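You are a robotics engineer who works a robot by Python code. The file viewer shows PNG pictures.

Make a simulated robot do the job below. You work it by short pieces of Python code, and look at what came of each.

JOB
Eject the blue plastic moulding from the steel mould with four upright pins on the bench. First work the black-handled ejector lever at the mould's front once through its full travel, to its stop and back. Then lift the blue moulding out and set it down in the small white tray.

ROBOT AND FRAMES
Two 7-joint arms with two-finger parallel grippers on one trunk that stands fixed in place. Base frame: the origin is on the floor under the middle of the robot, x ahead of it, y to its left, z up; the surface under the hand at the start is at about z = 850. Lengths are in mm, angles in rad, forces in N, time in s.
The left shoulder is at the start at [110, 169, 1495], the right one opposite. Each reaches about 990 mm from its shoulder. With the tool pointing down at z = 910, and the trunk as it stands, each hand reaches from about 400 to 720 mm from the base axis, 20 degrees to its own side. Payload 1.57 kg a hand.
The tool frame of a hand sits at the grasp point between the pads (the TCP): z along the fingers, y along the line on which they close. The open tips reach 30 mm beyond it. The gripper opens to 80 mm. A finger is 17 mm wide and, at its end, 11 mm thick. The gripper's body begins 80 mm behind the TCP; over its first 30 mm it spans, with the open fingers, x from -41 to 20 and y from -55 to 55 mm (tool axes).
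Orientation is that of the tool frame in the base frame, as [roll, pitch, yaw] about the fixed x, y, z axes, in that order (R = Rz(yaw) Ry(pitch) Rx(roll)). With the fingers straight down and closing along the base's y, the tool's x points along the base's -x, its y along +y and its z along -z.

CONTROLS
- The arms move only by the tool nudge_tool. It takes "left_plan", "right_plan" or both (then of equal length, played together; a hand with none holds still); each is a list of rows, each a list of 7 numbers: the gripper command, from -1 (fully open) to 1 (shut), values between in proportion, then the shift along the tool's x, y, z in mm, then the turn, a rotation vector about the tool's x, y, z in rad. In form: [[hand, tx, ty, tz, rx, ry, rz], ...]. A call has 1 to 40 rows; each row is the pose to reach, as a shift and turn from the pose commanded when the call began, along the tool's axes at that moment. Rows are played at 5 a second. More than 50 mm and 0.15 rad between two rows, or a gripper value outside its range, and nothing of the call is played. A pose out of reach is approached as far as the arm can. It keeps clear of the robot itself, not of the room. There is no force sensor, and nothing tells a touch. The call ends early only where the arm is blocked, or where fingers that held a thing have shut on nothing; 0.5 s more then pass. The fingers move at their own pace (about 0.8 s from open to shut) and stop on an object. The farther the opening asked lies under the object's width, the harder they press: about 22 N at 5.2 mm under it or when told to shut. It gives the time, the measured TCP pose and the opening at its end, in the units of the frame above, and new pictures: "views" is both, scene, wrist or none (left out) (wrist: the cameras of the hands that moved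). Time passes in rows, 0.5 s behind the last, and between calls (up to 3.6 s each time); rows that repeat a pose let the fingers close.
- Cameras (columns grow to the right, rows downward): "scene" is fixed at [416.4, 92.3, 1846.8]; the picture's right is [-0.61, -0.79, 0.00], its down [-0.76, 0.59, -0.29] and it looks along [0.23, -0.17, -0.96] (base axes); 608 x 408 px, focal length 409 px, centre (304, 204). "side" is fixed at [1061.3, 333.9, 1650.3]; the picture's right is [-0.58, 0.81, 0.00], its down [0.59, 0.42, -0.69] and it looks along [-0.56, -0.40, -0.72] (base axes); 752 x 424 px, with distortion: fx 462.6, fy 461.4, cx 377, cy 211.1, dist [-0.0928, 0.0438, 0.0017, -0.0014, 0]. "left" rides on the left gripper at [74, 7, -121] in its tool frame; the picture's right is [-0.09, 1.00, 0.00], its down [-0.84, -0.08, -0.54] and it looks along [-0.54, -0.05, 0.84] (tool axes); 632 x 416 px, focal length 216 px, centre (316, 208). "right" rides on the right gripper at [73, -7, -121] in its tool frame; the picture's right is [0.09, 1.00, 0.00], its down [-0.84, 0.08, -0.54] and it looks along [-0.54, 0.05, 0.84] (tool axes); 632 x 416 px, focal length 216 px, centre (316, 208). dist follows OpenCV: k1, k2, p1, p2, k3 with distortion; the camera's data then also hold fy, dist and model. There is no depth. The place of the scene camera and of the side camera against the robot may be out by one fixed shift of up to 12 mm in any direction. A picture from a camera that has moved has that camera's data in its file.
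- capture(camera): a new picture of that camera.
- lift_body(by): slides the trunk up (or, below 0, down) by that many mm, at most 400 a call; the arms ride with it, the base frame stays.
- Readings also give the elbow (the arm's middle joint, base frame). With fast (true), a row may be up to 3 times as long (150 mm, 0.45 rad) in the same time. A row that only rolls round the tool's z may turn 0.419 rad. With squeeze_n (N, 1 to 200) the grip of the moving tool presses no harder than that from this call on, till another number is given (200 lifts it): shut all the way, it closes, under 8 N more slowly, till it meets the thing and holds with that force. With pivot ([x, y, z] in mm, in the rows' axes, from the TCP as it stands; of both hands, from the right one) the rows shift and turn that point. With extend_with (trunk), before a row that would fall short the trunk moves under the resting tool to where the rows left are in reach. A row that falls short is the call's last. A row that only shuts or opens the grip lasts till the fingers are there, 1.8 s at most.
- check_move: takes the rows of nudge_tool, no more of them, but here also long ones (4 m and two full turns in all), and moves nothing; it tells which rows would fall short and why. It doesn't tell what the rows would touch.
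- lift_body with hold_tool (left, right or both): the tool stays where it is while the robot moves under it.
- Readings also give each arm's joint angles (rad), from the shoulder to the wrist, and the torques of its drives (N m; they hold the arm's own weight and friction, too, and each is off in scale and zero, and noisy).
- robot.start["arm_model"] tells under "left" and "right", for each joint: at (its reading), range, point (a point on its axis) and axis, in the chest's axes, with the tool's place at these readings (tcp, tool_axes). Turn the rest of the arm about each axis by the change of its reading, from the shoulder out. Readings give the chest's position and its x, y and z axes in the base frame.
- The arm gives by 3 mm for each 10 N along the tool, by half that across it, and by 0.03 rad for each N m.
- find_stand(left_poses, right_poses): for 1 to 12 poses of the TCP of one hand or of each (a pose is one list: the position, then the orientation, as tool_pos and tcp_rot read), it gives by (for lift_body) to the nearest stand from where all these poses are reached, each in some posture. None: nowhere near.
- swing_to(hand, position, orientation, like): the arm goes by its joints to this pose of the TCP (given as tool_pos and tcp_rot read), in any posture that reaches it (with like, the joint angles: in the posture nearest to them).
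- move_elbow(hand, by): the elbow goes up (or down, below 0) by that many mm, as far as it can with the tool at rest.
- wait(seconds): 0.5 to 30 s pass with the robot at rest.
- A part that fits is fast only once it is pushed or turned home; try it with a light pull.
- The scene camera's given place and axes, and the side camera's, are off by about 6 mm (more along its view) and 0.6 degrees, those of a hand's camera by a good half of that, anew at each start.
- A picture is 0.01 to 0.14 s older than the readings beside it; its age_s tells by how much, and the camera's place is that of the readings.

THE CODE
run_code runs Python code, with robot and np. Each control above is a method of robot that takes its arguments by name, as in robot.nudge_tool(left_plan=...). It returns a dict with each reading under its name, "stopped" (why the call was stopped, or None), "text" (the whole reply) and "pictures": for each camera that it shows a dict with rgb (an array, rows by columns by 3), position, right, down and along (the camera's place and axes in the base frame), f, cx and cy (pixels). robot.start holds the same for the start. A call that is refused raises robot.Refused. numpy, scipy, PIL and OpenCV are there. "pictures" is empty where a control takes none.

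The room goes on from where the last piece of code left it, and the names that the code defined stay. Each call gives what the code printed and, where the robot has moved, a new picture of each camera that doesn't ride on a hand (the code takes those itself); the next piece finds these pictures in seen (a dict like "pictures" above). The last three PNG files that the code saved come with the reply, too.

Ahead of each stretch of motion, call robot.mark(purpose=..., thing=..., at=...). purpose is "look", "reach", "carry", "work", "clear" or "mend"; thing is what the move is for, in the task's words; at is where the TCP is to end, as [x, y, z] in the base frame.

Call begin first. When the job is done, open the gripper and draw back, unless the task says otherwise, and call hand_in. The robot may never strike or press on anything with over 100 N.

Request:
begin()

```text
The code runs in /workdir/runs/start0.
t: 0.0
left_tool_pos: [677.0, 219.5, 1166.4]
left_tcp_rot: [3.141, -0.001, -3.14]
left_gripper_width: 79.9
left_joint angles: [0.784, 0.546, -0.463, 0.11, 0.061, -0.682, 0.168]
left_joint torques: [-0.64, 11.43, 0.59, 1.95, 0.12, -0.02, 0.19]
left_elbow: [484.7, 251.5, 1389.9]
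right_tool_pos: [662.3, -263.2, 1166.9]
right_tcp_rot: [-3.141, -0.001, 3.14]
right_gripper_width: 80.1
right_joint angles: [0.983, 0.593, -0.527, 0.063, 0.194, -0.641, 0.133]
right_joint torques: [-0.63, 7.39, 1.78, 5.27, 0.01, -0.13, -0.06]
right_elbow: [463.3, -288.2, 1407.6]
trunk travel left (down, up): [-809.0, 81.0]
chest position: [4.5, -0.6, 1408.6]
chest axes: [[1.0, 0.0, -0.0034], [0.0, 1.0, 0.0001], [0.0034, -0.0001, 1.0]]
at 0 s; pictures: scene, side
```

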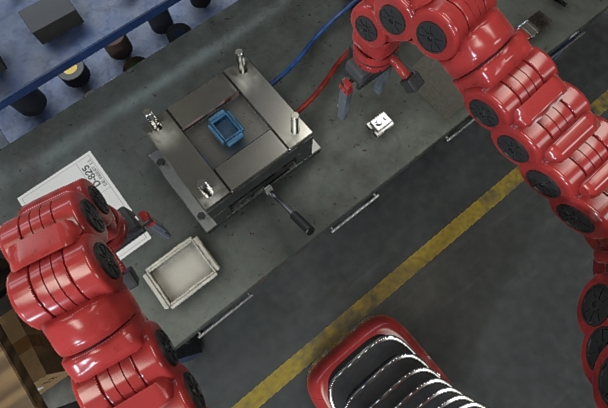

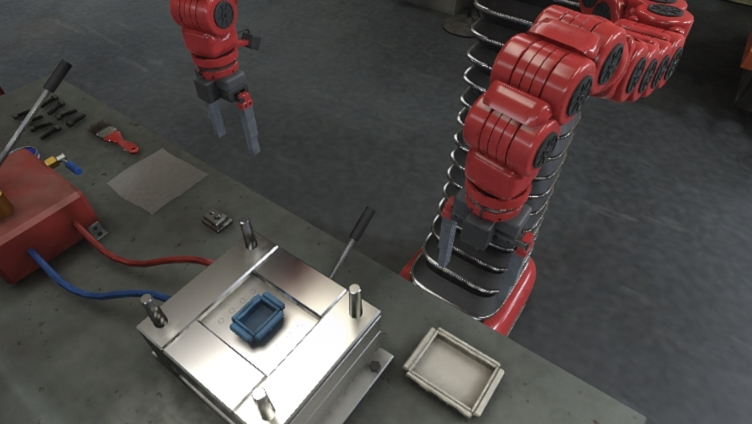

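```python
from PIL import Image
import json
print(robot.start.keys())
P={}
for c in ['scene','side','left','right']:
    r=robot.capture(camera=c)
    P[c]=r['pictures'][c]
    print(c,{k:v for k,v in P[c].items() if k!='rgb'})
def crop(p,box,s,name):
    im=Image.fromarray(p['rgb']).crop(box); im=im.resize((im.width*s,im.height*s),Image.LANCZOS); im.save(name)
crop(P['scene'],(130,30,350,320),4,'a.png')
crop(P['side'],(120,190,520,424),3,'b.png')
im=np.vstack([P['left']['rgb'],P['right']['rgb']]);Image.fromarray(im).resize((948,1248)).save('c.png')
print(robot.start['arm_model'])
```

```text
dict_keys(['stopped', 'text', 't', 'left_tool_pos', 'left_tcp_rot', 'left_gripper_width', 'left_joint angles', 'left_joint torques', 'left_elbow', 'right_tool_pos', 'right_tcp_rot', 'right_gripper_width', 'right_joint angles', 'right_joint torques', 'right_elbow', 'trunk travel left (down, up)', 'chest position', 'chest axes', 'pictures', 'arm_model'])
scene {'position': array([ 416.4,   92.3, 1846.8]), 'right': array([-0.6121, -0.7908,  0.    ]), 'down': array([-0.7579,  0.5867, -0.2852]), 'along': array([ 0.2256, -0.1746, -0.9585]), 'f': 409.4, 'cx': 304.0, 'cy': 204.0, 'age_s': 0.094}
side {'position': array([1061.3,  333.9, 1650.3]), 'right': array([-0.5813,  0.8137,  0.    ]), 'down': array([ 0.5868,  0.4193, -0.6927]), 'along': array([-0.5636, -0.4027, -0.7212]), 'f': 462.6, 'cx': 377.0, 'cy': 211.1, 'fy': 461.4, 'dist': array([-0.0928,  0.0438,  0.0017, -0.0014,  0.    ]), 'model': 'radial', 'age_s': 0.093}
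left {'position': array([ 604.4,  227.6, 1284.8]), 'right': array([9.110e-02, 9.958e-01, 5.000e-04]), 'down': array([ 0.8372, -0.0769,  0.5416]), 'along': array([ 0.5394, -0.049 , -0.8407]), 'f': 215.5, 'cx': 316.0, 'cy': 208.0, 'age_s': 0.05}
right {'position': array([ 588.1, -270.3, 1286.7]), 'right': array([-0.0909,  0.9959,  0.0022]), 'down': array([0.837 , 0.0751, 0.542 ]), 'along': array([ 0.5395,  0.0511, -0.8404]), 'f': 215.5, 'cx': 316.0, 'cy': 208.0, 'age_s': 0.026}
{'left': {'at': [0.78348, 0.54629, -0.46164, 0.10978, 0.06126, -0.68242, 0.16755], 'range': [[-2.46091, 2.46091], [-0.41888, 0.64577], [-0.62832, 0.62832], [-0.29671, 0.64577], [-2.86234, 2.86234], [-0.68068, 0.68068], [-3.00197, 3.00197]], 'point': [[104.9, 169.6, 85.9], [162.9, 226.7, -74.6], [258.1, 285.4, -66.9], [479.2, 252.0, -19.5], [529.5, 243.5, 7.2], [668.8, 220.0, -23.4], [669.2, 219.9, -83.4]], 'axis': [[-0.0034, 0.0001, 1.0], [2.1171, -2.1256, 0.0075], [-0.1029, -0.0954, 1.9951], [-0.5518, -3.9558, -0.2176], [-0.8734, 0.1474, -0.4643], [-0.4989, -2.9582, -0.0006], [-0.006, 0.0008, 1.0]], 'slides': [False, False, False, False, False, False, False], 'tcp': [670.1, 219.8, -238.3], 'tool_axes': [[-1.0, -0.0005, -0.006], [-0.0004, 1.0, -0.0008], [0.006, -0.0008, -1.0]]}, 'right': {'at': [0.98192, 0.59306, -0.52726, 0.0637, 0.19408, -0.64001, 0.13247], 'range': [[-2.46091, 2.46091], [-0.41888, 0.64577], [-0.62832, 0.62832], [-0.29671, 0.64577], [-2.86234, 2.86234], [-0.68068, 0.68068], [-3.00197, 3.00197]], 'point': [[104.9, -169.1, 86.0], [152.9, -240.3, -68.2], [235.3, -311.6, -45.7], [459.3, -289.1, -0.1], [512.8, -282.1, 20.0], [652.7, -263.6, -23.1], [653.1, -263.6, -83.1]], 'axis': [[0.0034, -0.0001, -1.0], [-2.4948, -1.6661, -0.0083], [0.2368, -0.3448, -1.9558], [0.2462, -3.9266, 0.7221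], [0.9292, 0.1224, 0.3487], [0.3921, -2.9743, -0.0009], [0.0067, 0.0012, -1.0]], 'slides': [False, False, False, False, False, False, False], 'tcp': [654.2, -263.4, -238.1], 'tool_axes': [[-1.0, 0.0014, -0.0067], [0.0014, 1.0, 0.0012], [0.0067, 0.0012, -1.0]]}}
at 0 s; pictures: a.png, b.png, c.png
```

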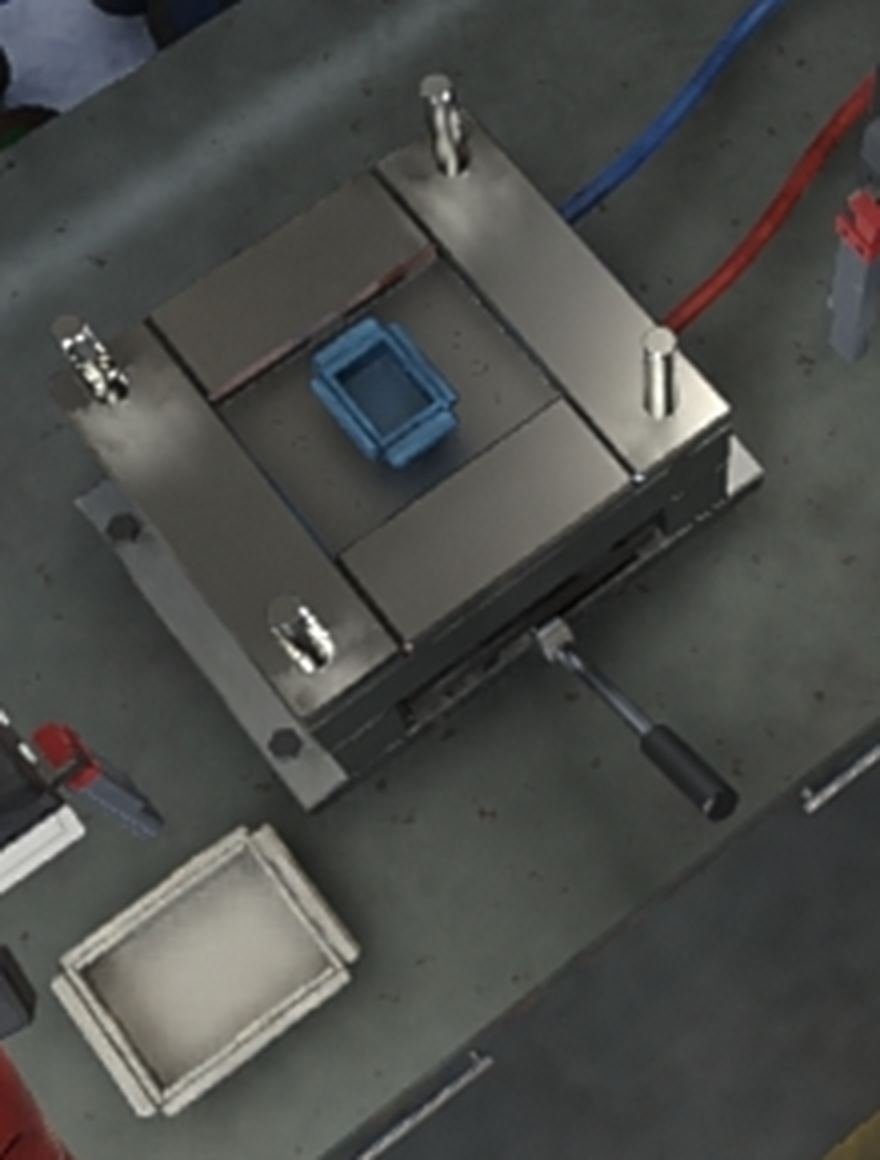

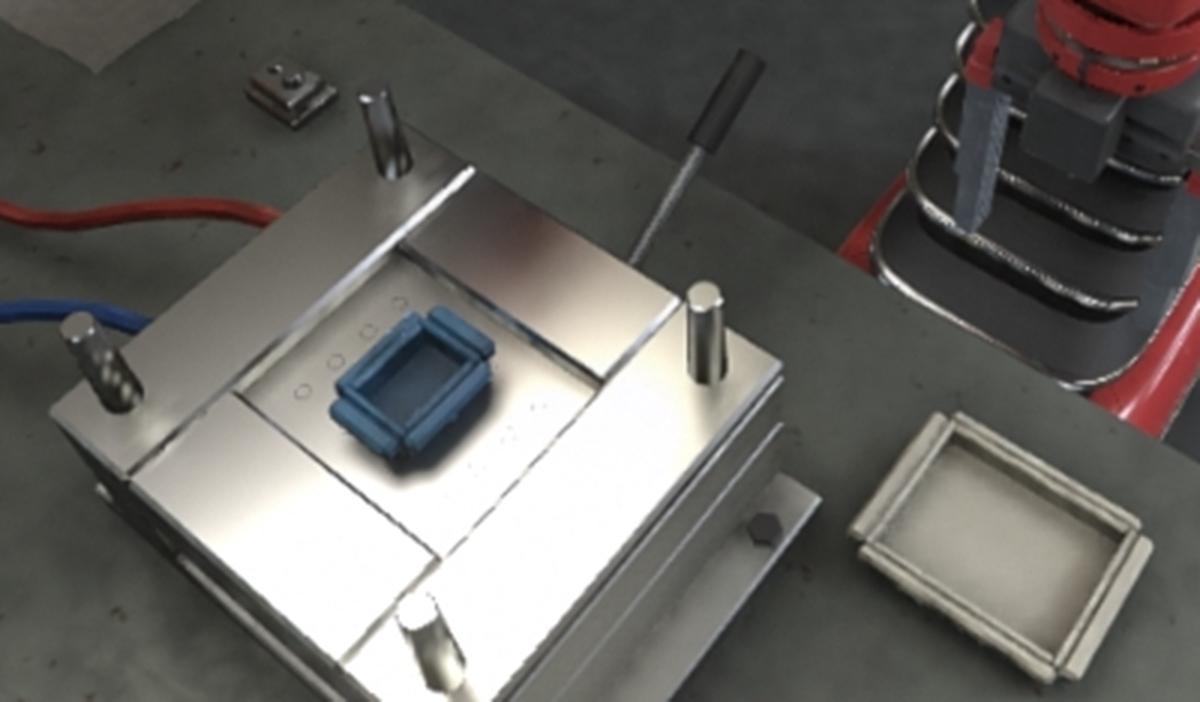

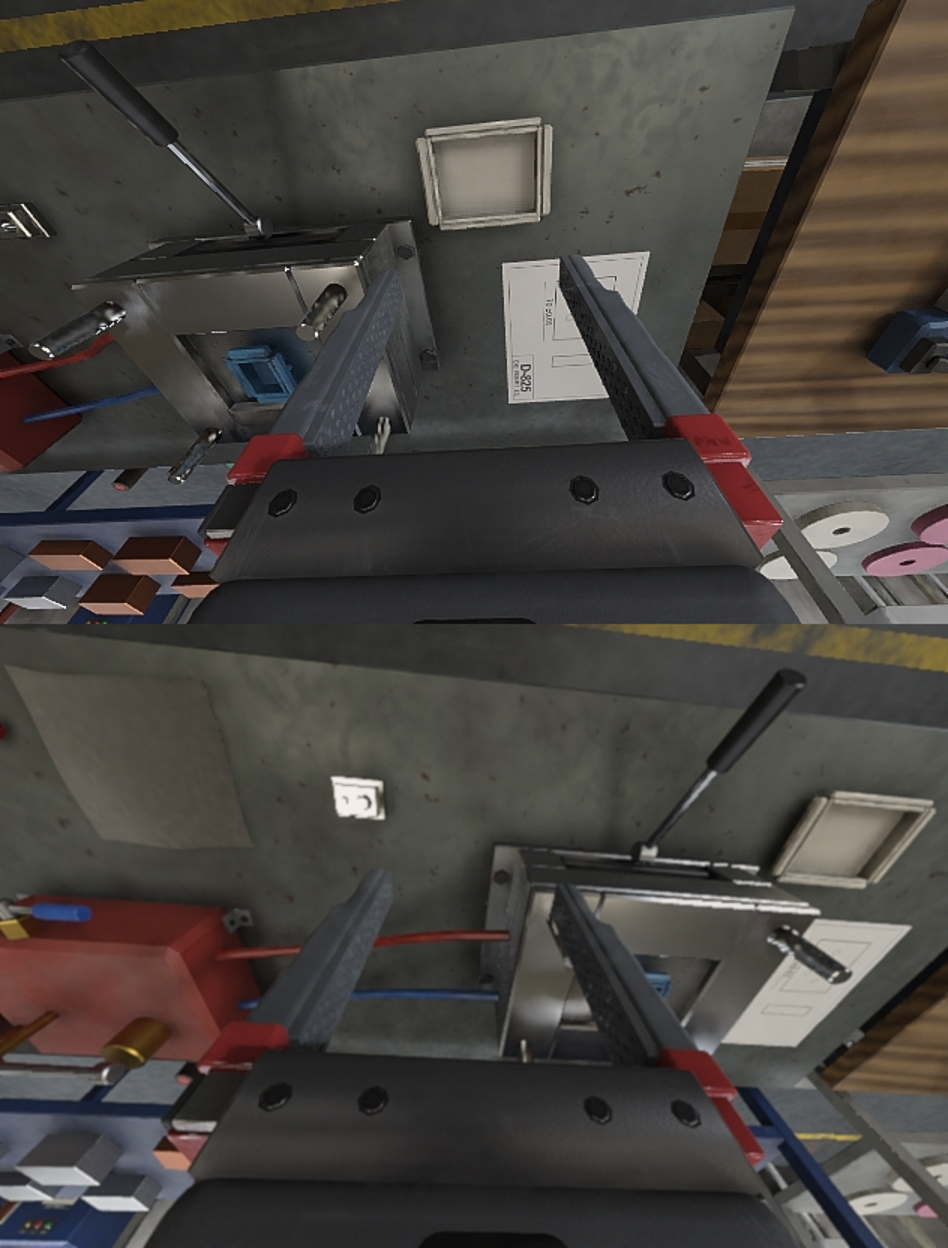

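```python
import cv2
from PIL import ImageDraw
def crop(p,box,s,name=None,gain=1.0,gamma=1.0,step=10):
    a=p['rgb'].astype(float)/255
    a=np.clip((a*gain)**gamma,0,1)
    im=Image.fromarray((a*255).astype(np.uint8)).crop(box); im=im.resize((im.width*s,im.height*s),Image.BICUBIC)
    d=ImageDraw.Draw(im)
    for u in range((box[0]//step+1)*step,box[2],step):
        X=(u-box[0]+.5)*s; d.line([(X,0),(X,6)],fill='yellow'); d.text((X-8,8),str(u),fill='yellow')
    for v in range((box[1]//step+1)*step,box[3],step):
        Y=(v-box[1]+.5)*s; d.line([(0,Y),(6,Y)],fill='yellow'); d.text((8,Y-5),str(v),fill='yellow')
    if name: im.save(name)
    return im
crop(P['left'],(20,10,290,210),4,'a.png',gamma=0.6)
crop(P['right'],(320,15,570,215),4,'b.png',gamma=0.6)
crop(P['scene'],(210,140,330,245),9,'c.png',gamma=0.6)
```

```text
at 0 s; pictures: a.png, b.png, c.png
```

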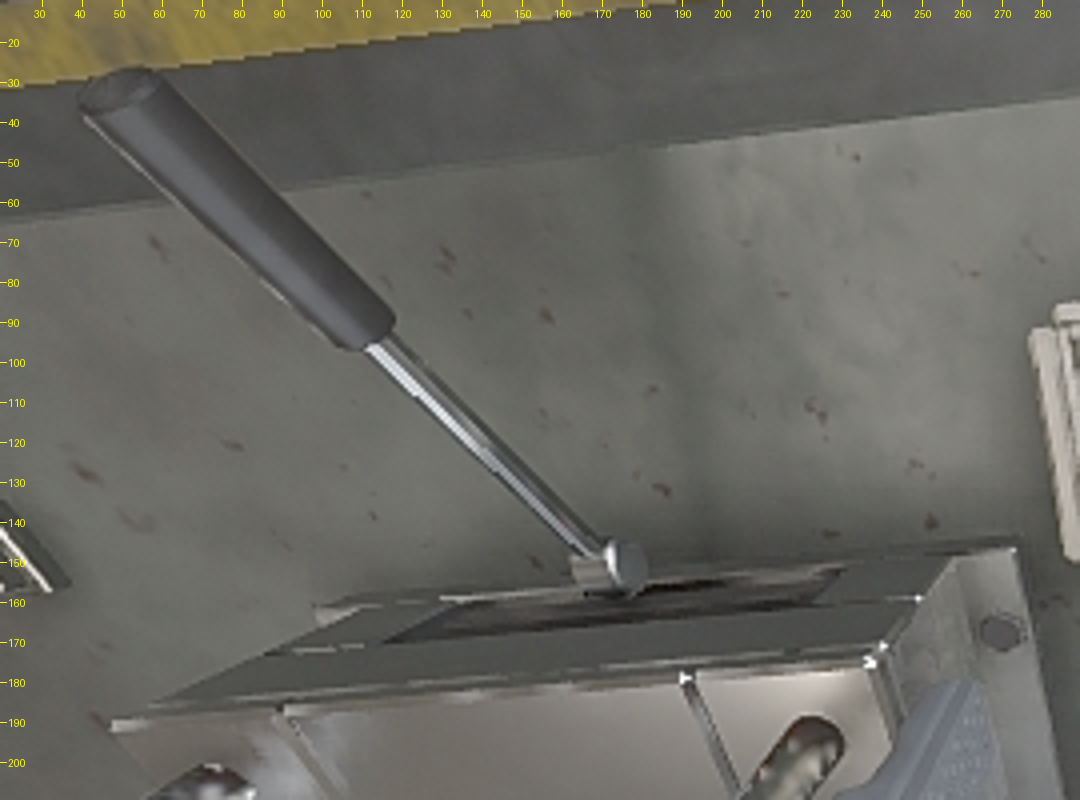

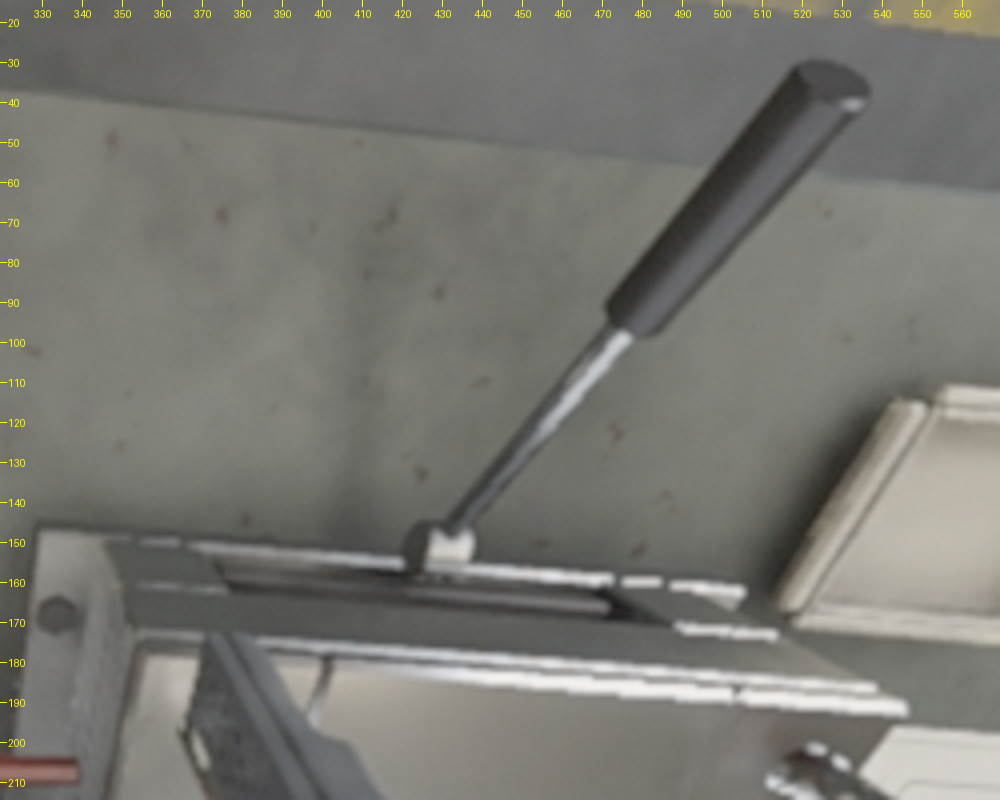

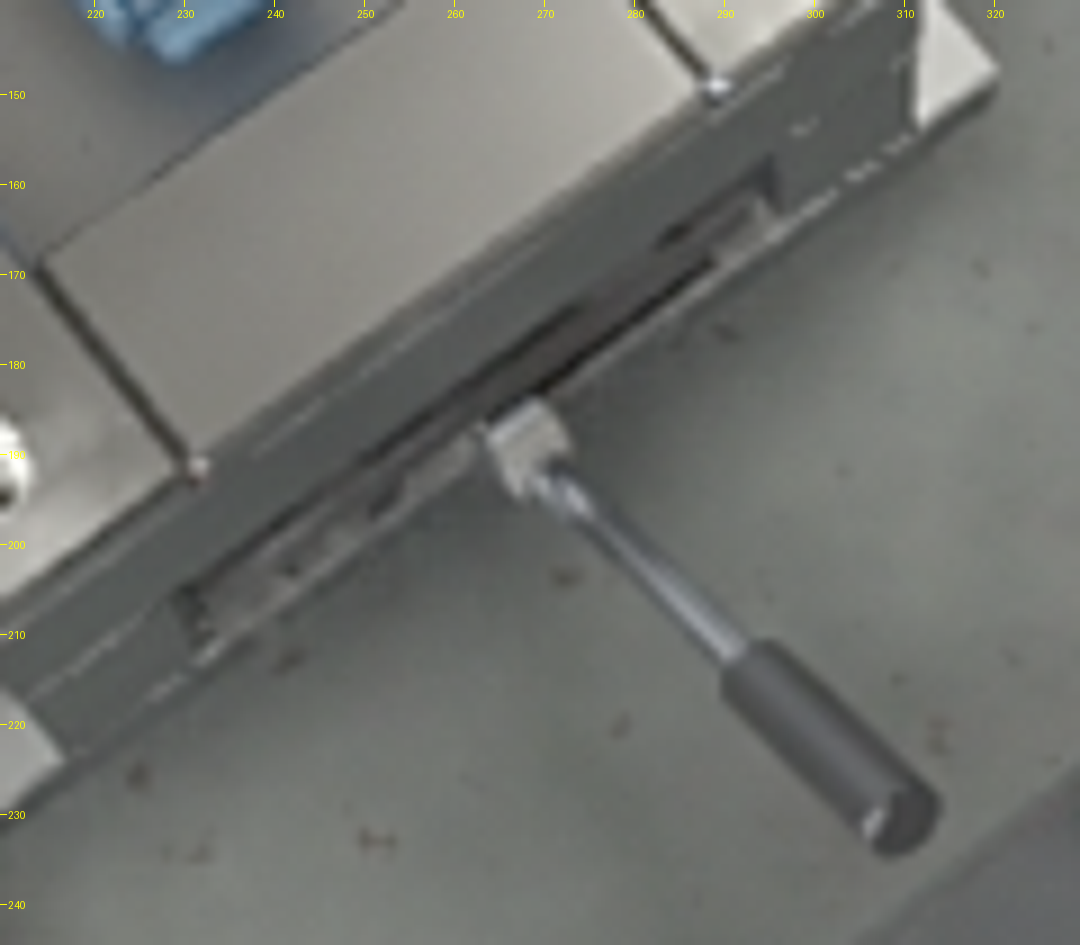

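```python
crop(P['side'],(215,195,395,365),6,'a.png',gamma=0.8)
crop(P['scene'],(135,40,325,215),6,'b.png',gamma=0.8)
crop(P['left'],(10,60,380,340),3,'c.png',gamma=0.7)
```

```text
at 0 s; pictures: a.png, b.png, c.png
```

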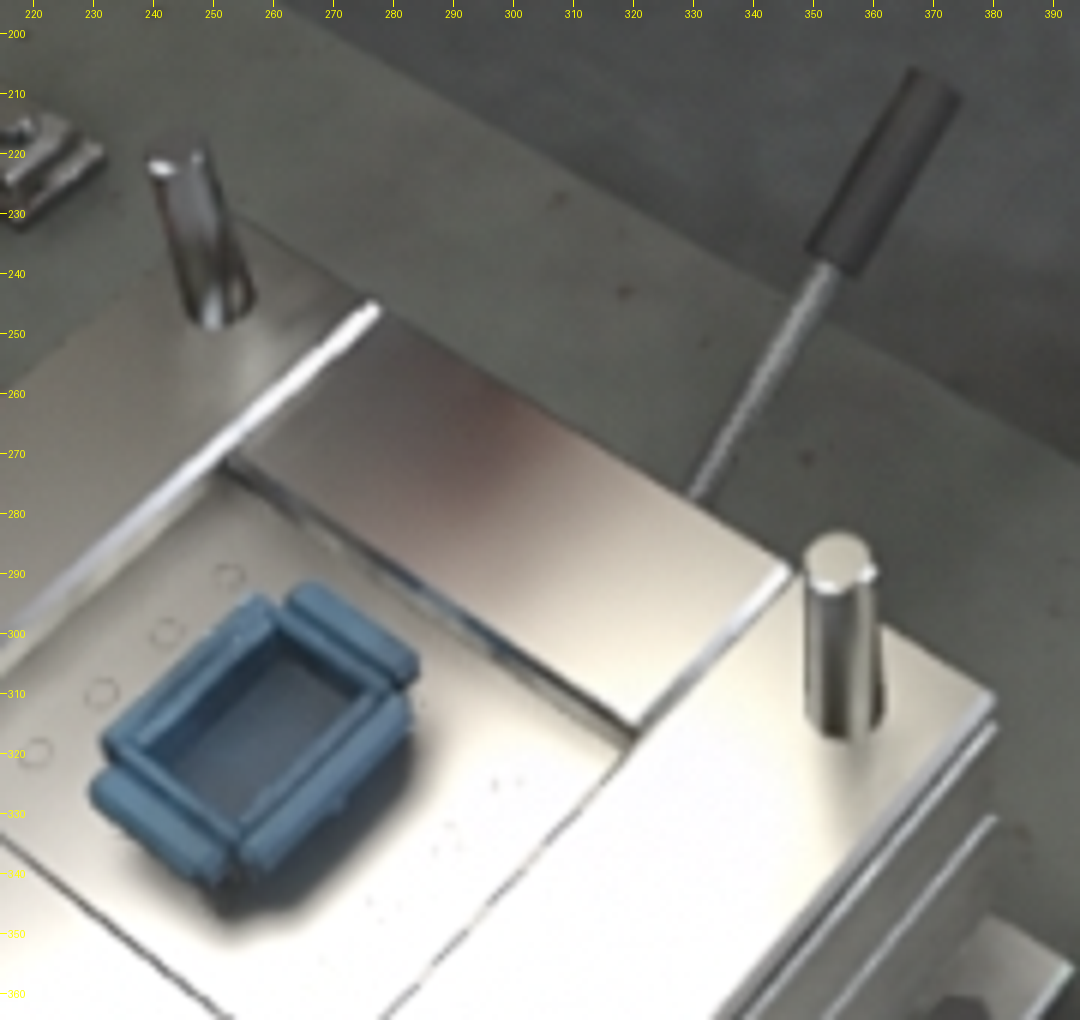

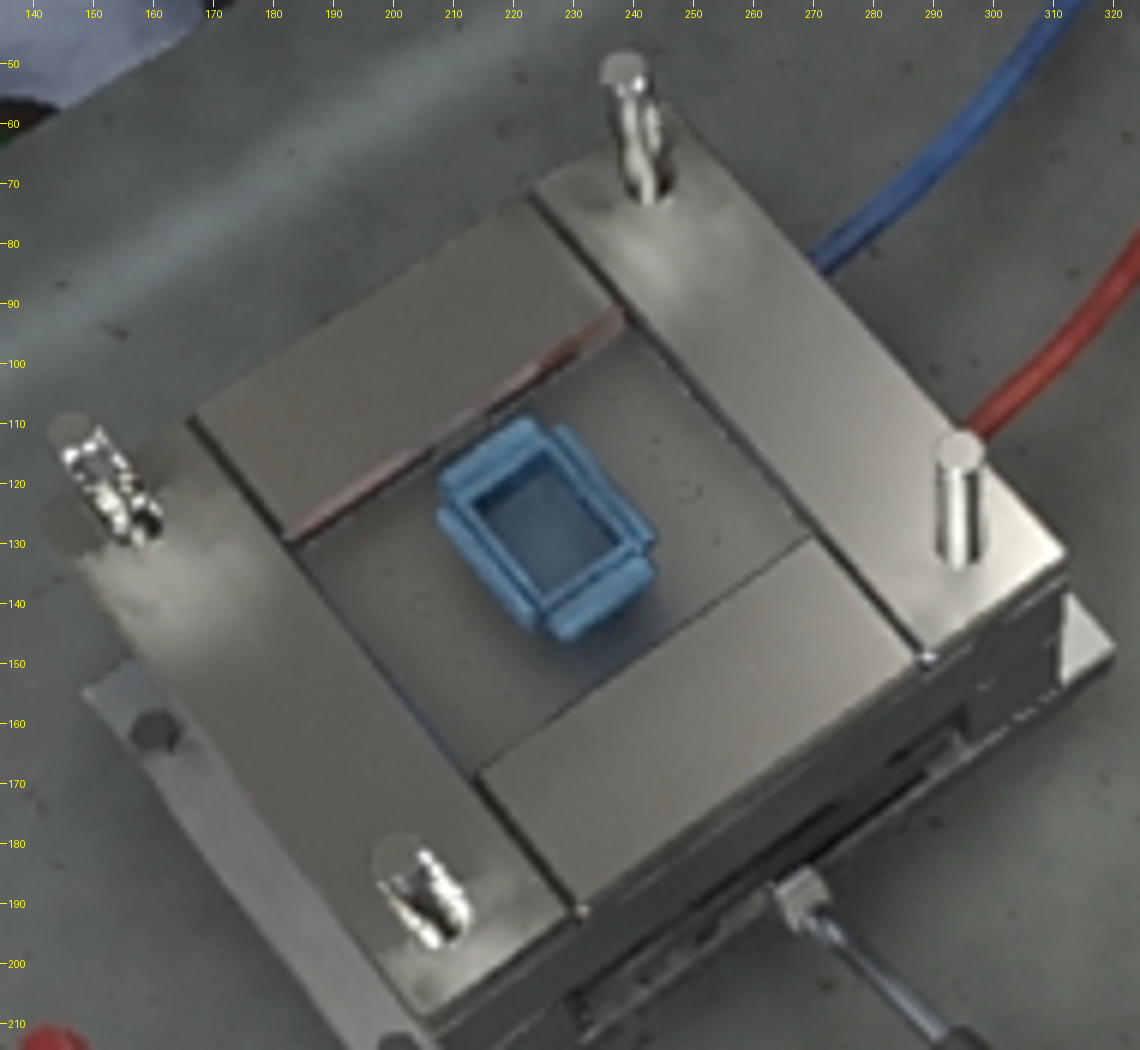

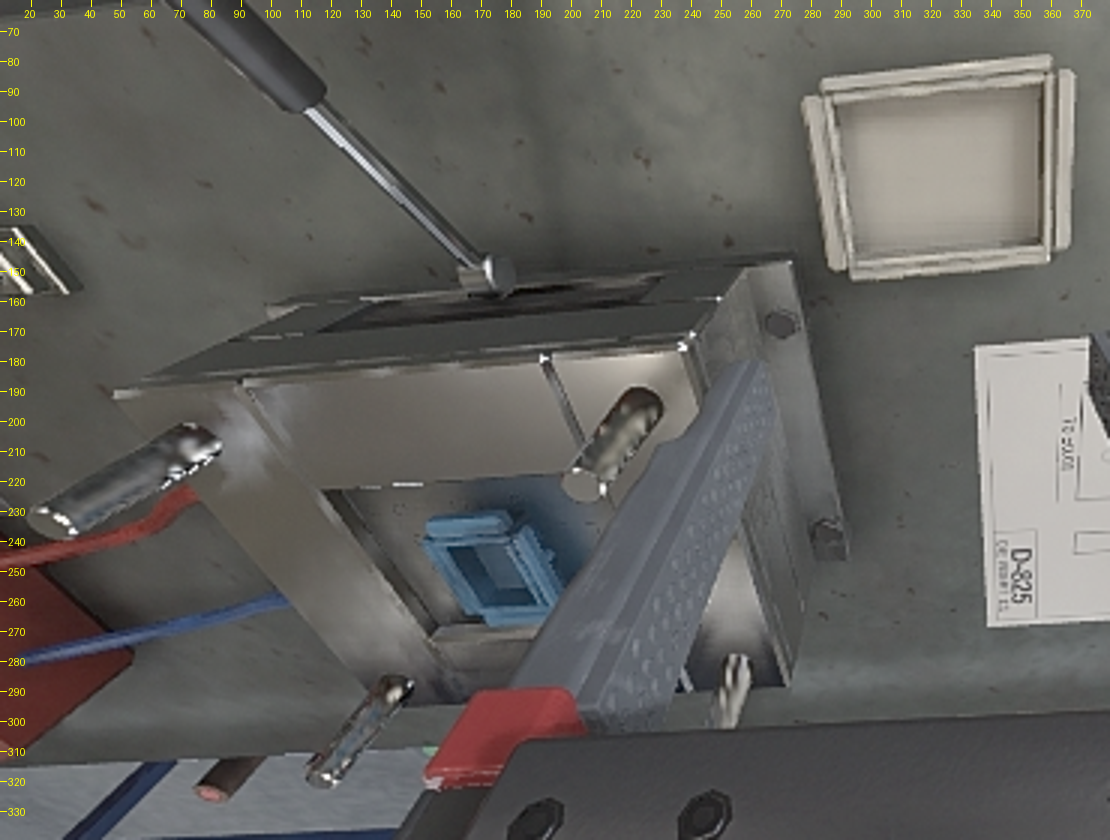

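```python
from scipy.spatial.transform import Rotation as Ro
from scipy.optimize import least_squares
np.set_printoptions(precision=2,suppress=True,linewidth=150)
def proj(p,X,d=None):
    Rm=np.array([p['right'],p['down'],p['along']]); C=np.array(p['position'],float)
    if d is not None:
        C=C+d[:3]; Rm=Rm@Ro.from_rotvec(d[3:]).as_matrix().T
    q=(np.atleast_2d(X)-C)@Rm.T
    x=q[:,0]/q[:,2];y=q[:,1]/q[:,2]
    if 'dist' in p:
        k1,k2,p1,p2,k3=p['dist'];r2=x*x+y*y;k=1+k1*r2+k2*r2**2+k3*r2**3
        x,y=x*k+2*p1*x*y+p2*(r2+2*x*x),y*k+p1*(r2+2*y*y)+2*p2*x*y
    return np.squeeze(np.c_[p['f']*x+p['cx']-.5,p.get('fy',p['f'])*y+p['cy']-.5])
obs={
'tip':dict(left=(49.5,32),right=(527.5,35.5),scene=(309.7,230.7),side=(370.5,207.7)),
'hb':dict(left=(110.5,91.5),right=(478,93),scene=(293,213.8),side=(353,238)),
'hub':dict(left=(172,152),right=(429.5,151),scene=(268,189)),
'pFL':dict(scene=(201,182),side=(354,288),left=(204,221)),
'pFR':dict(scene=(294.5,114.5),side=(243.5,220.5),left=(27,233)),
'pBR':dict(scene=(238.5,51),side=(146,298),left=(116.5,318)),
'pBL':dict(scene=(146.5,111.5),side=(259,393)),
'sL':dict(scene=(231.3,191.3),side=(345,289.5),left=(190.7,178.8),right=(503.5,187.5)),
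'sR':dict(scene=(289,149),side=(277,245.7),left=(90.5,186.8),right=(401.5,179)),
'cFL':dict(scene=(214,168.7),side=(320.5,315.5)),
'cFR':dict(scene=(270,128.3),side=(252,270),left=(117,222.5)),
'baseFL':dict(scene=(207,232),side=(393,355.5),left=(273,147)),
'baseFR':dict(scene=(320,147),right=(329.5,146.5)),
'boltFL':dict(scene=(201,215.2),side=(374.5,365.5),left=(269.5,167.5)),
'spot1':dict(scene=(272.3,203.5),left=(184.7,131.7),right=(449,134)),
}
del obs['spot1']
def BA(obs,P):
    cams=sorted({c for o in obs.values() for c in o}); names=list(obs)
    def res(z):
        r=[]
        D={c:z[6*i:6*i+6] for i,c in enumerate(cams)}
        for c in cams:
            s=(7,0.0105) if c in('scene','side') else (2.5,0.006)
            r+=list(D[c][:3]/s[0])+list(D[c][3:]/s[1])
        for j,n in enumerate(names):
            X=z[6*len(cams)+3*j:][:3]
            for c,uv in obs[n].items(): r+=list((proj(P[c],X,D[c])-uv)/0.6)
        return np.array(r)
    z0=np.r_[np.zeros(6*len(cams)),np.tile([700,0,950.],len(names))]
    s=least_squares(res,z0,x_scale='jac')
    D={c:s.x[6*i:6*i+6] for i,c in enumerate(cams)}
    X={n:s.x[6*len(cams)+3*j:][:3] for j,n in enumerate(names)}
    for c in cams: print(c,D[c][:3],np.degrees(D[c][3:]))
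    for n in names: print(n,X[n],{c:np.round(proj(P[c],X[n],D[c])-uv,1).tolist() for c,uv in obs[n].items()})
    return D,X
D,X=BA(obs,P)
a=crop(P['side'],(395,318,515,424),6); b=crop(P['scene'],(135,228,230,318),6);c=crop(P['left'],(268,70,378,160),6);d=crop(P['right'],(505,100,630,185),6)
W=Image.new('RGB',(1470,1200));W.paste(a,(0,0));W.paste(b,(730,0));W.paste(c,(0,640));W.paste(d,(700,640));W.save('a.png')
```

```text
left [-1.94  1.26 -1.02] [-0.19  0.19  0.1 ]
right [3.08 0.02 0.88] [ 0.   -0.34 -0.4 ]
scene [-4.38 -7.93  1.16] [ 0.04  0.66 -0.92]
side [-4.51 -2.1  -0.12] [0.33 0.27 0.26]
tip [544.4  -46.68 995.29] {'left': [0.1, 0.0], 'right': [0.2, -0.0], 'scene': [0.4, -0.2], 'side': [-0.1, 0.2]}
hb [602.52 -47.19 958.35] {'left': [0.2, 0.1], 'right': [0.2, 0.1], 'scene': [0.6, 0.3], 'side': [-0.4, -0.0]}
hub [705.13 -46.92 894.75] {'left': [-0.0, -0.6], 'right': [-0.0, 0.5], 'scene': [-0.0, -0.1]}
pFL [ 749.75   73.61 1064.25] {'scene': [-0.4, -0.2], 'side': [-0.1, -0.0], 'left': [-0.1, -0.3]}
pFR [ 750.21 -168.83 1062.54] {'scene': [0.2, 0.2], 'side': [-0.2, -0.8], 'left': [0.4, 0.2]}
pBR [ 950.9  -168.36 1062.55] {'scene': [0.3, 0.4], 'side': [-0.0, 0.4], 'left': [-0.2, 0.3]}
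pBL [ 951.07   74.15 1063.66] {'scene': [-0.2, 0.4], 'side': [-0.2, -0.1]}
sL [722.04  31.93 992.55] {'scene': [-0.1, -0.7], 'side': [0.7, -0.5], 'left': [0.3, 0.3], 'right': [-0.3, -0.3]}
sR [ 721.94 -128.34  990.97] {'scene': [-0.1, -0.1], 'side': [0.6, 0.7], 'left': [-0.5, 0.2], 'right': [-0.2, -0.1]}
cFL [787.19  31.69 993.55] {'scene': [0.0, -0.1], 'side': [0.1, 0.0]}
cFR [ 788.78 -125.55  992.17] {'scene': [-0.1, 0.0], 'side': [0.1, 0.3], 'left': [-0.3, -0.0]}
baseFL [720.82 133.36 864.76] {'scene': [-0.6, -0.4], 'side': [-0.2, -0.0], 'left': [-0.1, -0.6]}
baseFR [ 724.2  -229.82  853.7 ] {'scene': [0.1, 0.2], 'right': [-0.0, 0.2]}
boltFL [759.75 120.15 874.08] {'scene': [-0.1, 0.2], 'side': [-0.1, -0.0], 'left': [-0.0, -0.0]}
at 0 s; pictures: a.png
```

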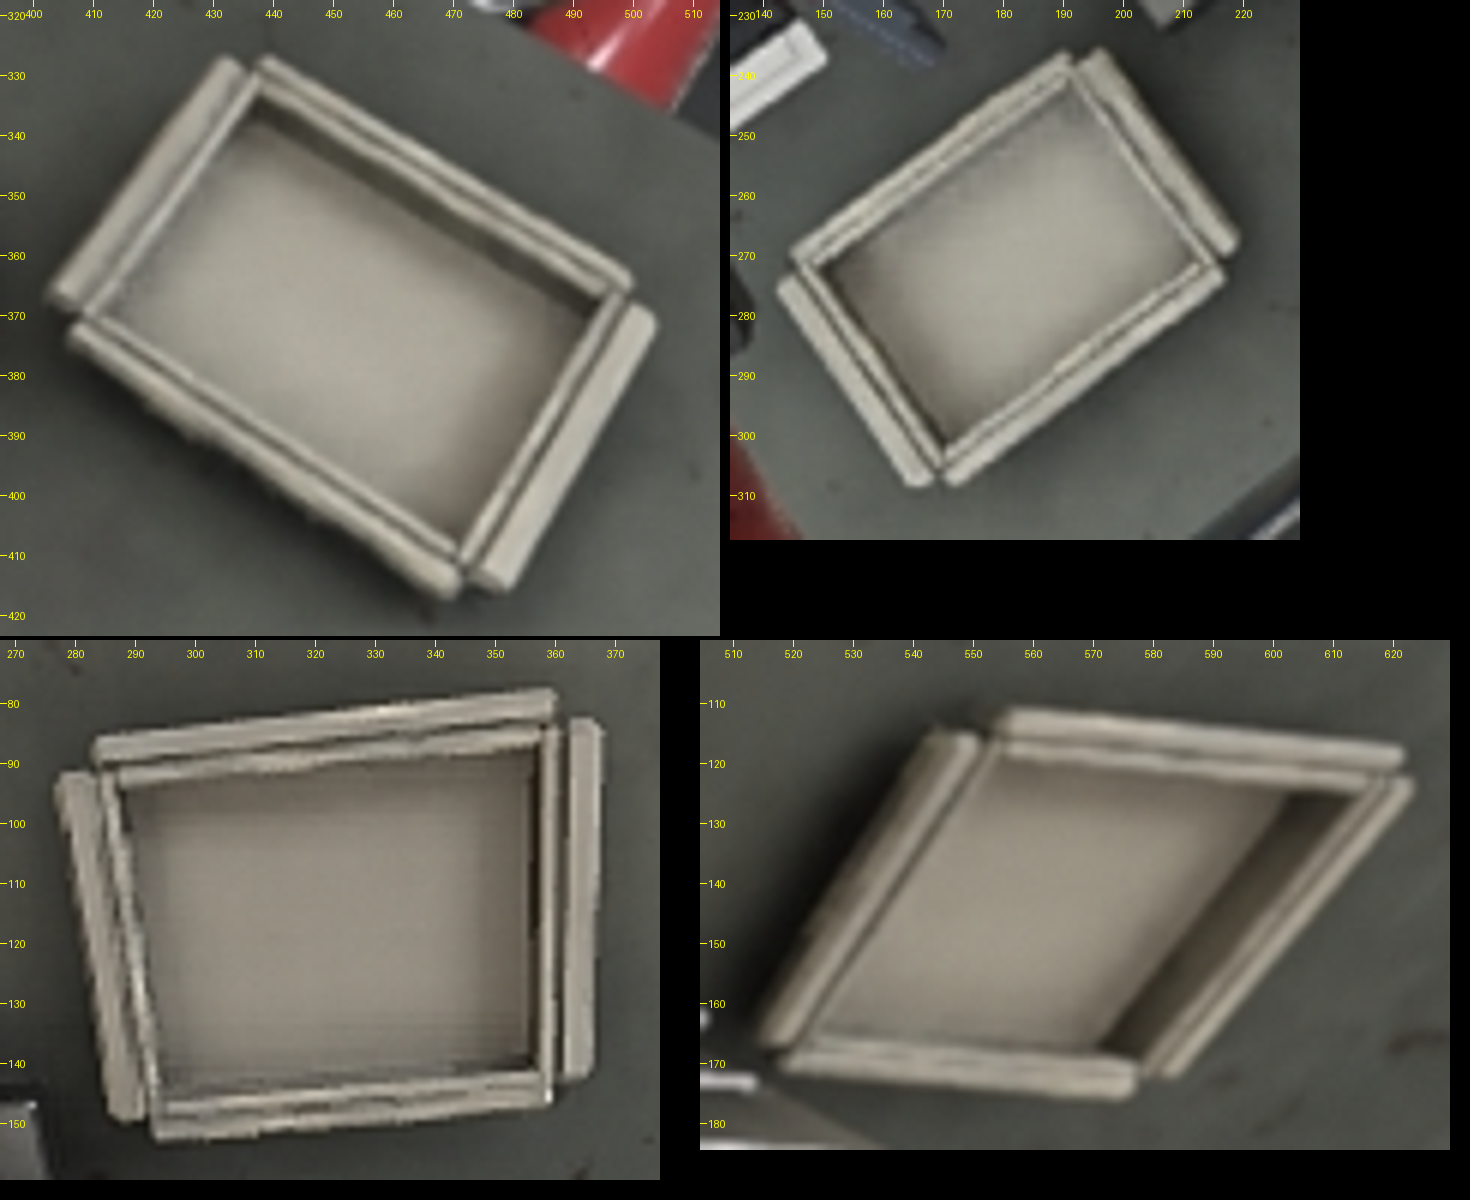

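```python
obs.update({
'tFR':dict(side=(437,330),scene=(215,271),left=(285,91),right=(553,116.5)),
'tFL':dict(side=(498.5,366.5),scene=(169.5,305.3),left=(359.5,84.5),right=(618,122.5)),
'tBL':dict(side=(471.8,411.8),scene=(146,272),left=(359.5,142.5),right=(578,171)),
'tBR':dict(side=(408.5,369.5),scene=(191.5,238.5),left=(292.5,148),right=(520,167.5)),
'mFR':dict(side=(260.5,296.5),scene=(240.5,131),left=(153.5,239)),
'mFL':dict(side=(280,309.5),scene=(224.3,142.3),left=(180.5,237)),
'mBL':dict(side=(253.7,336.5),scene=(210.5,123)),
'mBR':dict(side=(235,321),scene=(225.5,112.5),left=(168,264)),
})
D,X=BA(obs,P)
a=crop(P['side'],(220,282,295,355),10); b=crop(P['scene'],(198,100,255,155),12);c=crop(P['left'],(135,215,210,280),10)
W=Image.new('RGB',(1450,1400));W.paste(a,(0,0));W.paste(b,(760,0));W.paste(c,(0,740));W.paste(crop(P['right'],(405,215,470,265),10),(760,740));W.save('a.png')
```

```text
left [-1.95  1.39 -0.95] [-0.23  0.19  0.01]
right [ 3.43 -0.27  0.71] [ 0.11 -0.24 -0.3 ]
scene [-4.34 -6.35  1.57] [-0.06  0.68 -1.  ]
side [-7.28 -2.42  0.32] [0.25 0.07 0.13]
tip [543.9  -46.53 995.63] {'left': [0.1, -0.1], 'right': [0.1, 0.0], 'scene': [0.3, -0.1], 'side': [-0.2, 0.1]}
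hb [601.99 -47.08 958.84] {'left': [0.2, 0.0], 'right': [0.2, 0.2], 'scene': [0.5, 0.3], 'side': [-0.4, -0.1]}
hub [704.36 -46.86 895.66] {'left': [-0.1, -0.6], 'right': [-0.1, 0.6], 'scene': [-0.1, 0.0]}
pFL [ 749.1    73.62 1065.  ] {'scene': [-0.5, -0.1], 'side': [-0.1, 0.1], 'left': [-0.2, -0.3]}
pFR [ 749.28 -168.55 1063.3 ] {'scene': [0.1, 0.4], 'side': [-0.3, -0.6], 'left': [0.3, 0.1]}
pBR [ 949.48 -168.5  1063.59] {'scene': [0.3, 0.6], 'side': [0.1, 0.7], 'left': [-0.5, 0.4]}
pBL [ 949.93   73.61 1064.99] {'scene': [-0.2, 0.3], 'side': [-0.2, -0.1]}
sL [721.37  31.91 993.22] {'scene': [-0.1, -0.6], 'side': [0.7, -0.5], 'left': [0.2, 0.2], 'right': [-0.4, -0.1]}
sR [ 721.16 -128.28  991.68] {'scene': [-0.2, 0.0], 'side': [0.5, 0.9], 'left': [-0.6, 0.2], 'right': [-0.2, -0.1]}
cFL [786.44  31.38 994.43] {'scene': [0.0, -0.1], 'side': [0.1, 0.0]}
cFR [ 787.86 -125.57  993.01] {'scene': [-0.2, 0.1], 'side': [0.1, 0.5], 'left': [-0.4, -0.0]}
baseFL [720.58 132.86 864.87] {'scene': [-0.7, -0.4], 'side': [-0.2, 0.0], 'left': [-0.1, -0.7]}
baseFR [ 722.47 -229.47  857.37] {'scene': [0.1, 0.2], 'right': [-0.0, 0.2]}
boltFL [759.44 119.6  874.36] {'scene': [-0.2, 0.1], 'side': [-0.1, 0.0], 'left': [-0.1, -0.1]}
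tFR [628.99 172.11 865.61] {'side': [0.2, 0.0], 'scene': [-0.2, 0.1], 'left': [-0.2, 0.5], 'right': [-0.0, -0.5]}
tFL [629.65 299.79 866.99] {'side': [-0.5, -0.1], 'scene': [0.0, 0.1], 'left': [0.4, -0.3], 'right': [-0.0, 0.3]}
tBL [728.16 300.33 865.62] {'side': [0.6, 0.1], 'scene': [0.4, 0.2], 'left': [-0.4, 0.1], 'right': [-0.0, 0.5]}
tBR [727.98 170.81 866.6 ] {'side': [-0.4, 0.2], 'scene': [0.1, 0.2], 'left': [0.1, 0.6], 'right': [0.3, -0.8]}
mFR [ 820.27  -68.89 1003.43] {'side': [0.1, -0.7], 'scene': [0.4, -0.7], 'left': [0.8, -0.0]}
mFL [ 820.38  -23.4  1003.09] {'side': [0.6, 0.6], 'scene': [0.2, -0.4], 'left': [-0.4, 0.1]}
mBL [ 879.23  -25.73 1000.6 ] {'side': [-0.1, -0.0], 'scene': [-0.1, 0.2]}
mBR [ 878.02  -68.23 1005.95] {'side': [-0.3, -1.1], 'scene': [-0.0, -0.5], 'left': [1.2, -0.3]}
at 0 s; pictures: a.png
```

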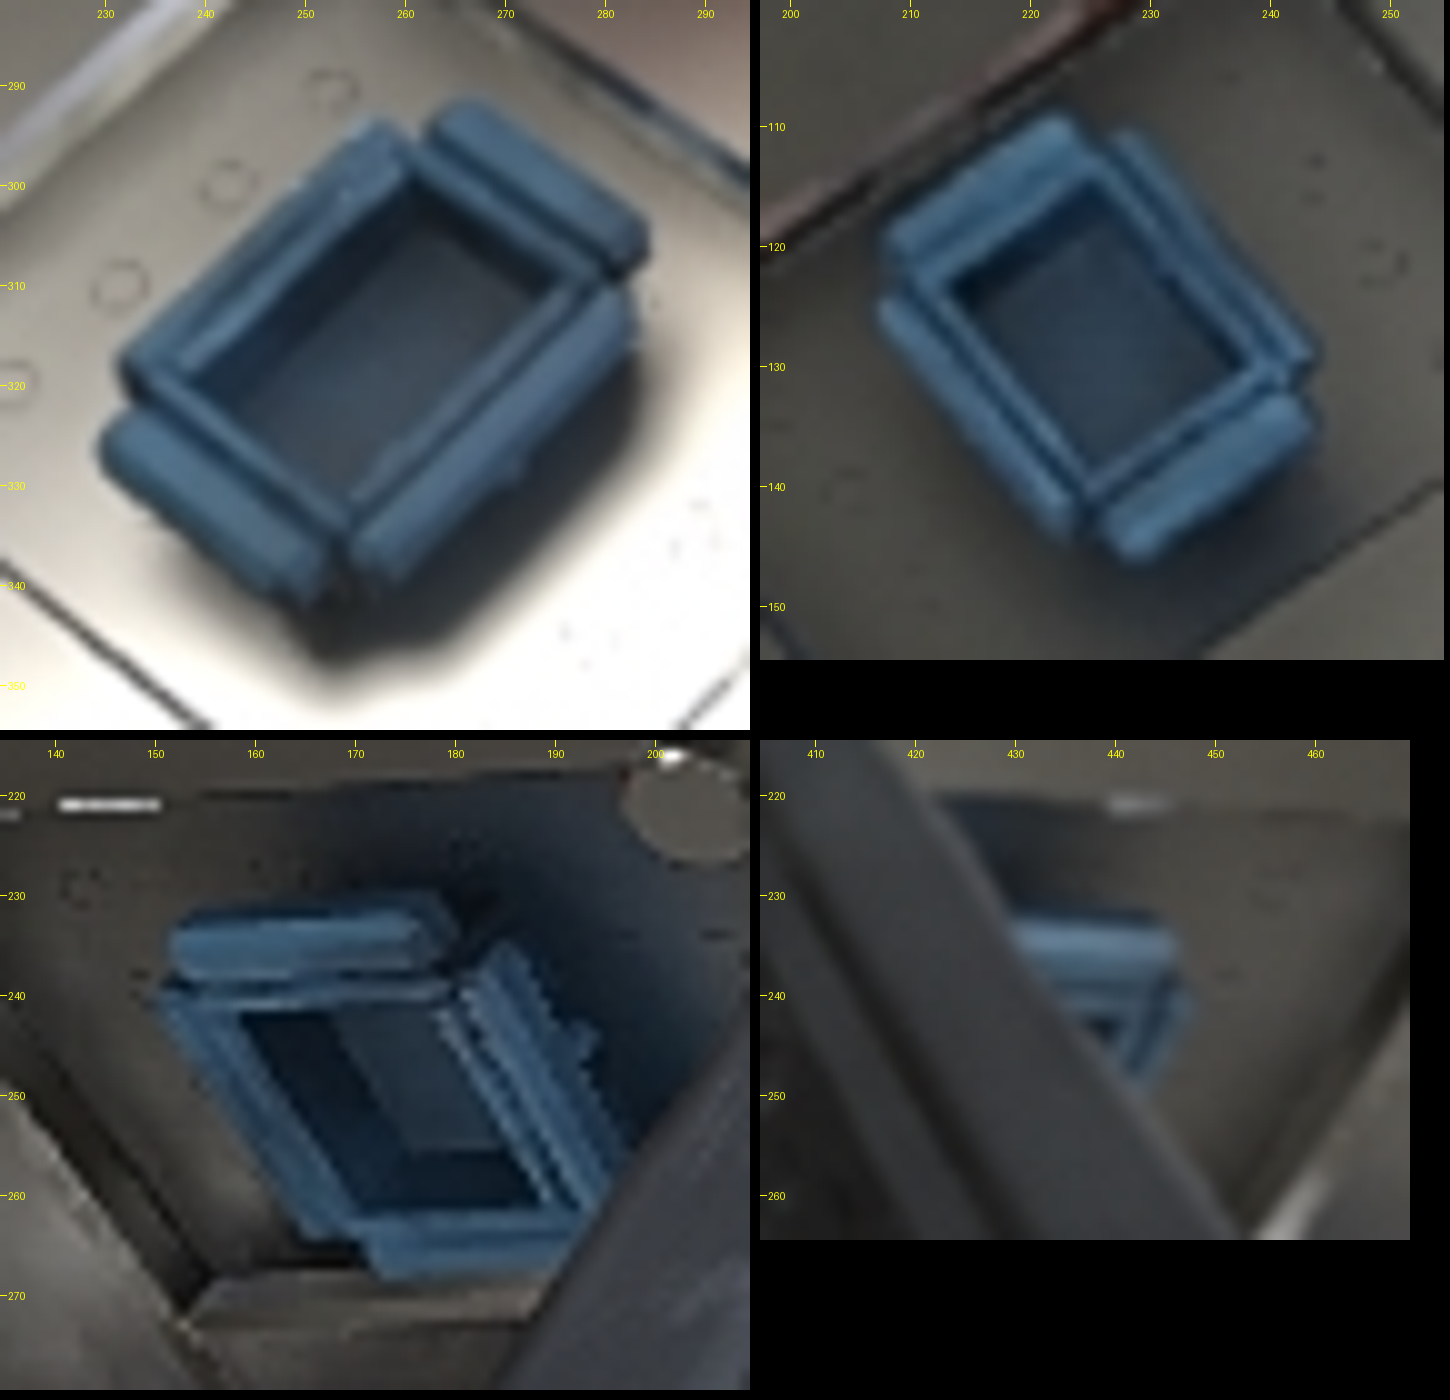

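```python
def tri(o,Ps=None,Ds=None):
    Ps=Ps or P; Ds=D if Ds is None else Ds
    s=least_squares(lambda x:np.concatenate([proj(Ps[c],x,Ds.get(c))-uv for c,uv in o.items()]),[700,0,900.])
    return s.x,np.round(s.fun,1)
def onz(p,uv,z,d=None):
    s=least_squares(lambda x:proj(p,[x[0],x[1],z],d)-uv,[p['position'][0]+50,p['position'][1]]);return np.r_[s.x,z]
print(tri(dict(left=(334,174.5),scene=(151,237.5),right=(541.5,196))))
print(tri(dict(left=(338,268),scene=(89,151))))
for c,uvs in dict(left=[(184.7,131.7),(156,88.5),(252,140)],right=[(429,87.5),(425,132.5),(479,152)],side=[(318.5,243),(349,270.7),(307.5,227.7)],scene=[(272.3,203.5),(224.7,225.7)]).items():
    for uv in uvs: print(c,uv,onz(P[c],uv,848,D[c]))
R0=np.diag([-1.,1,-1])
def Rt(phi,yaw=0): # fingers lean forward by phi (deg), then yaw
    return Ro.from_euler('z',yaw,degrees=True).as_matrix()@Ro.from_euler('y',-phi,degrees=True).as_matrix()@R0
print(Rt(30))
def pose6(p,R): return list(map(float,p))+list(map(float,Ro.from_matrix(R).as_euler('xyz')))
HUB=np.array([704.4,-46.9,895.6])
def lev(th,r=158): return HUB+r*np.array([-np.cos(np.radians(th)),0,np.sin(np.radians(th))])
for h in ['left','right']:
  for t0 in (0,-15):
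    ps=[pose6(lev(th)-Rt(t0+32-th)[:,2]*10,Rt(t0+32-th)) for th in (32,15,0,-8)]
    print(h,t0,robot.find_stand(**{h+'_poses':ps})['text'])
for ph in (0,10,20):
    print(ph,robot.find_stand(left_poses=[pose6([850,-47,1015],Rt(ph)),pose6([850,-47,1120],Rt(ph)),pose6([679,236,885],Rt(ph))])['text'])
```

```text
(array([785.82, 246.83, 877.8 ]), array([-0.9,  0.5, -0.6,  1.2, -0.2,  0.1]))
(array([1094.85,  249.21,  848.7 ]), array([ 0.3,  0.1,  0.2, -0.1]))
left (184.7, 131.7) [681.26 -37.94 848.  ]
left (156, 88.5) [604.7 -57.8 848. ]
left (252, 140) [709.    89.88 848.  ]
right (429, 87.5) [604.34 -64.06 848.  ]
right (425, 132.5) [681.14 -42.83 848.  ]
right (479, 152) [710.14  84.18 848.  ]
side (318.5, 243) [ 586.56 -160.75  848.  ]
side (349, 270.7) [607.01 -57.63 848.  ]
side (307.5, 227.7) [ 566.38 -211.63  848.  ]
scene (272.3, 203.5) [681.21 -38.88 848.  ]
scene (224.7, 225.7) [709.59  89.25 848.  ]
[[-0.87  0.    0.5 ]
 [ 0.    1.    0.  ]
 [-0.5   0.   -0.87]]
left 0 by: 0.0
left -15 by: 0.0
right 0 by: 0.0
right -15 by: 0.0
0 by: None
10 by: None
20 by: None
at 0 s; pictures: scene, side
```

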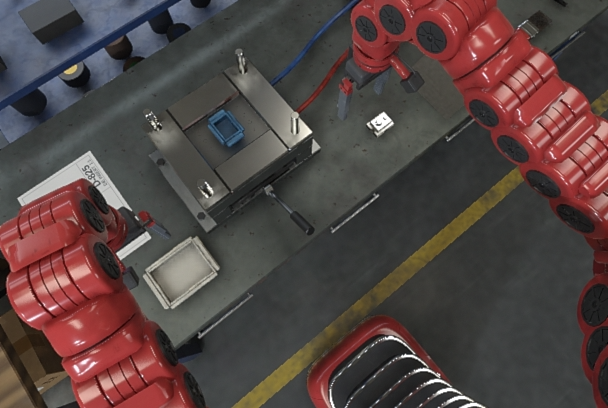

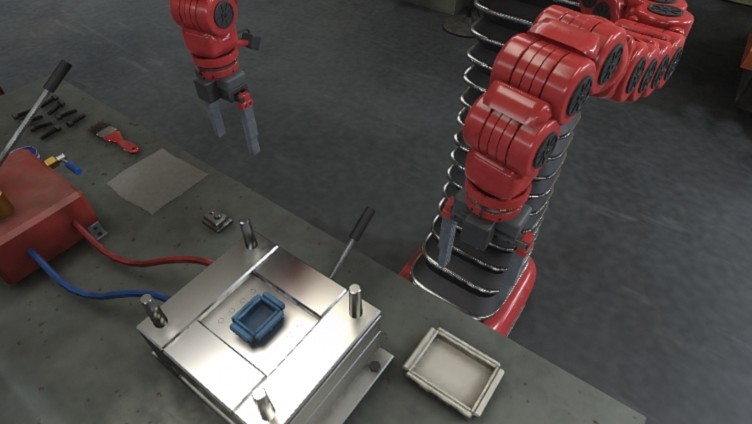

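```python
for h in ['left','right']:
  for ph in (0,10,20,30,40,50):
    out=[]
    for ps in ([[850,-47,1015]],[[850,-47,1080]],[[679,236,885]],[[850,-47,1015],[850,-47,1060],[679,236,885]]):
        out.append(robot.find_stand(**{h+'_poses':[pose6(p,Rt(ph)) for p in ps]})['by'])
    print(h,ph,out)
```

```text
left 0 [None, None, -200.0, None]
left 10 [None, None, -100.0, None]
left 20 [None, None, -100.0, None]
left 30 [None, None, -100.0, None]
left 40 [-200.0, -100.0, -100.0, None]
left 50 [-300.0, -200.0, -100.0, -300.0]
right 0 [None, None, None, None]
right 10 [None, None, None, None]
right 20 [None, None, None, None]
right 30 [None, None, None, None]
right 40 [-300.0, -200.0, -200.0, -200.0]
right 50 [-200.0, -100.0, -200.0, -200.0]
at 0 s; pictures: scene, side
```

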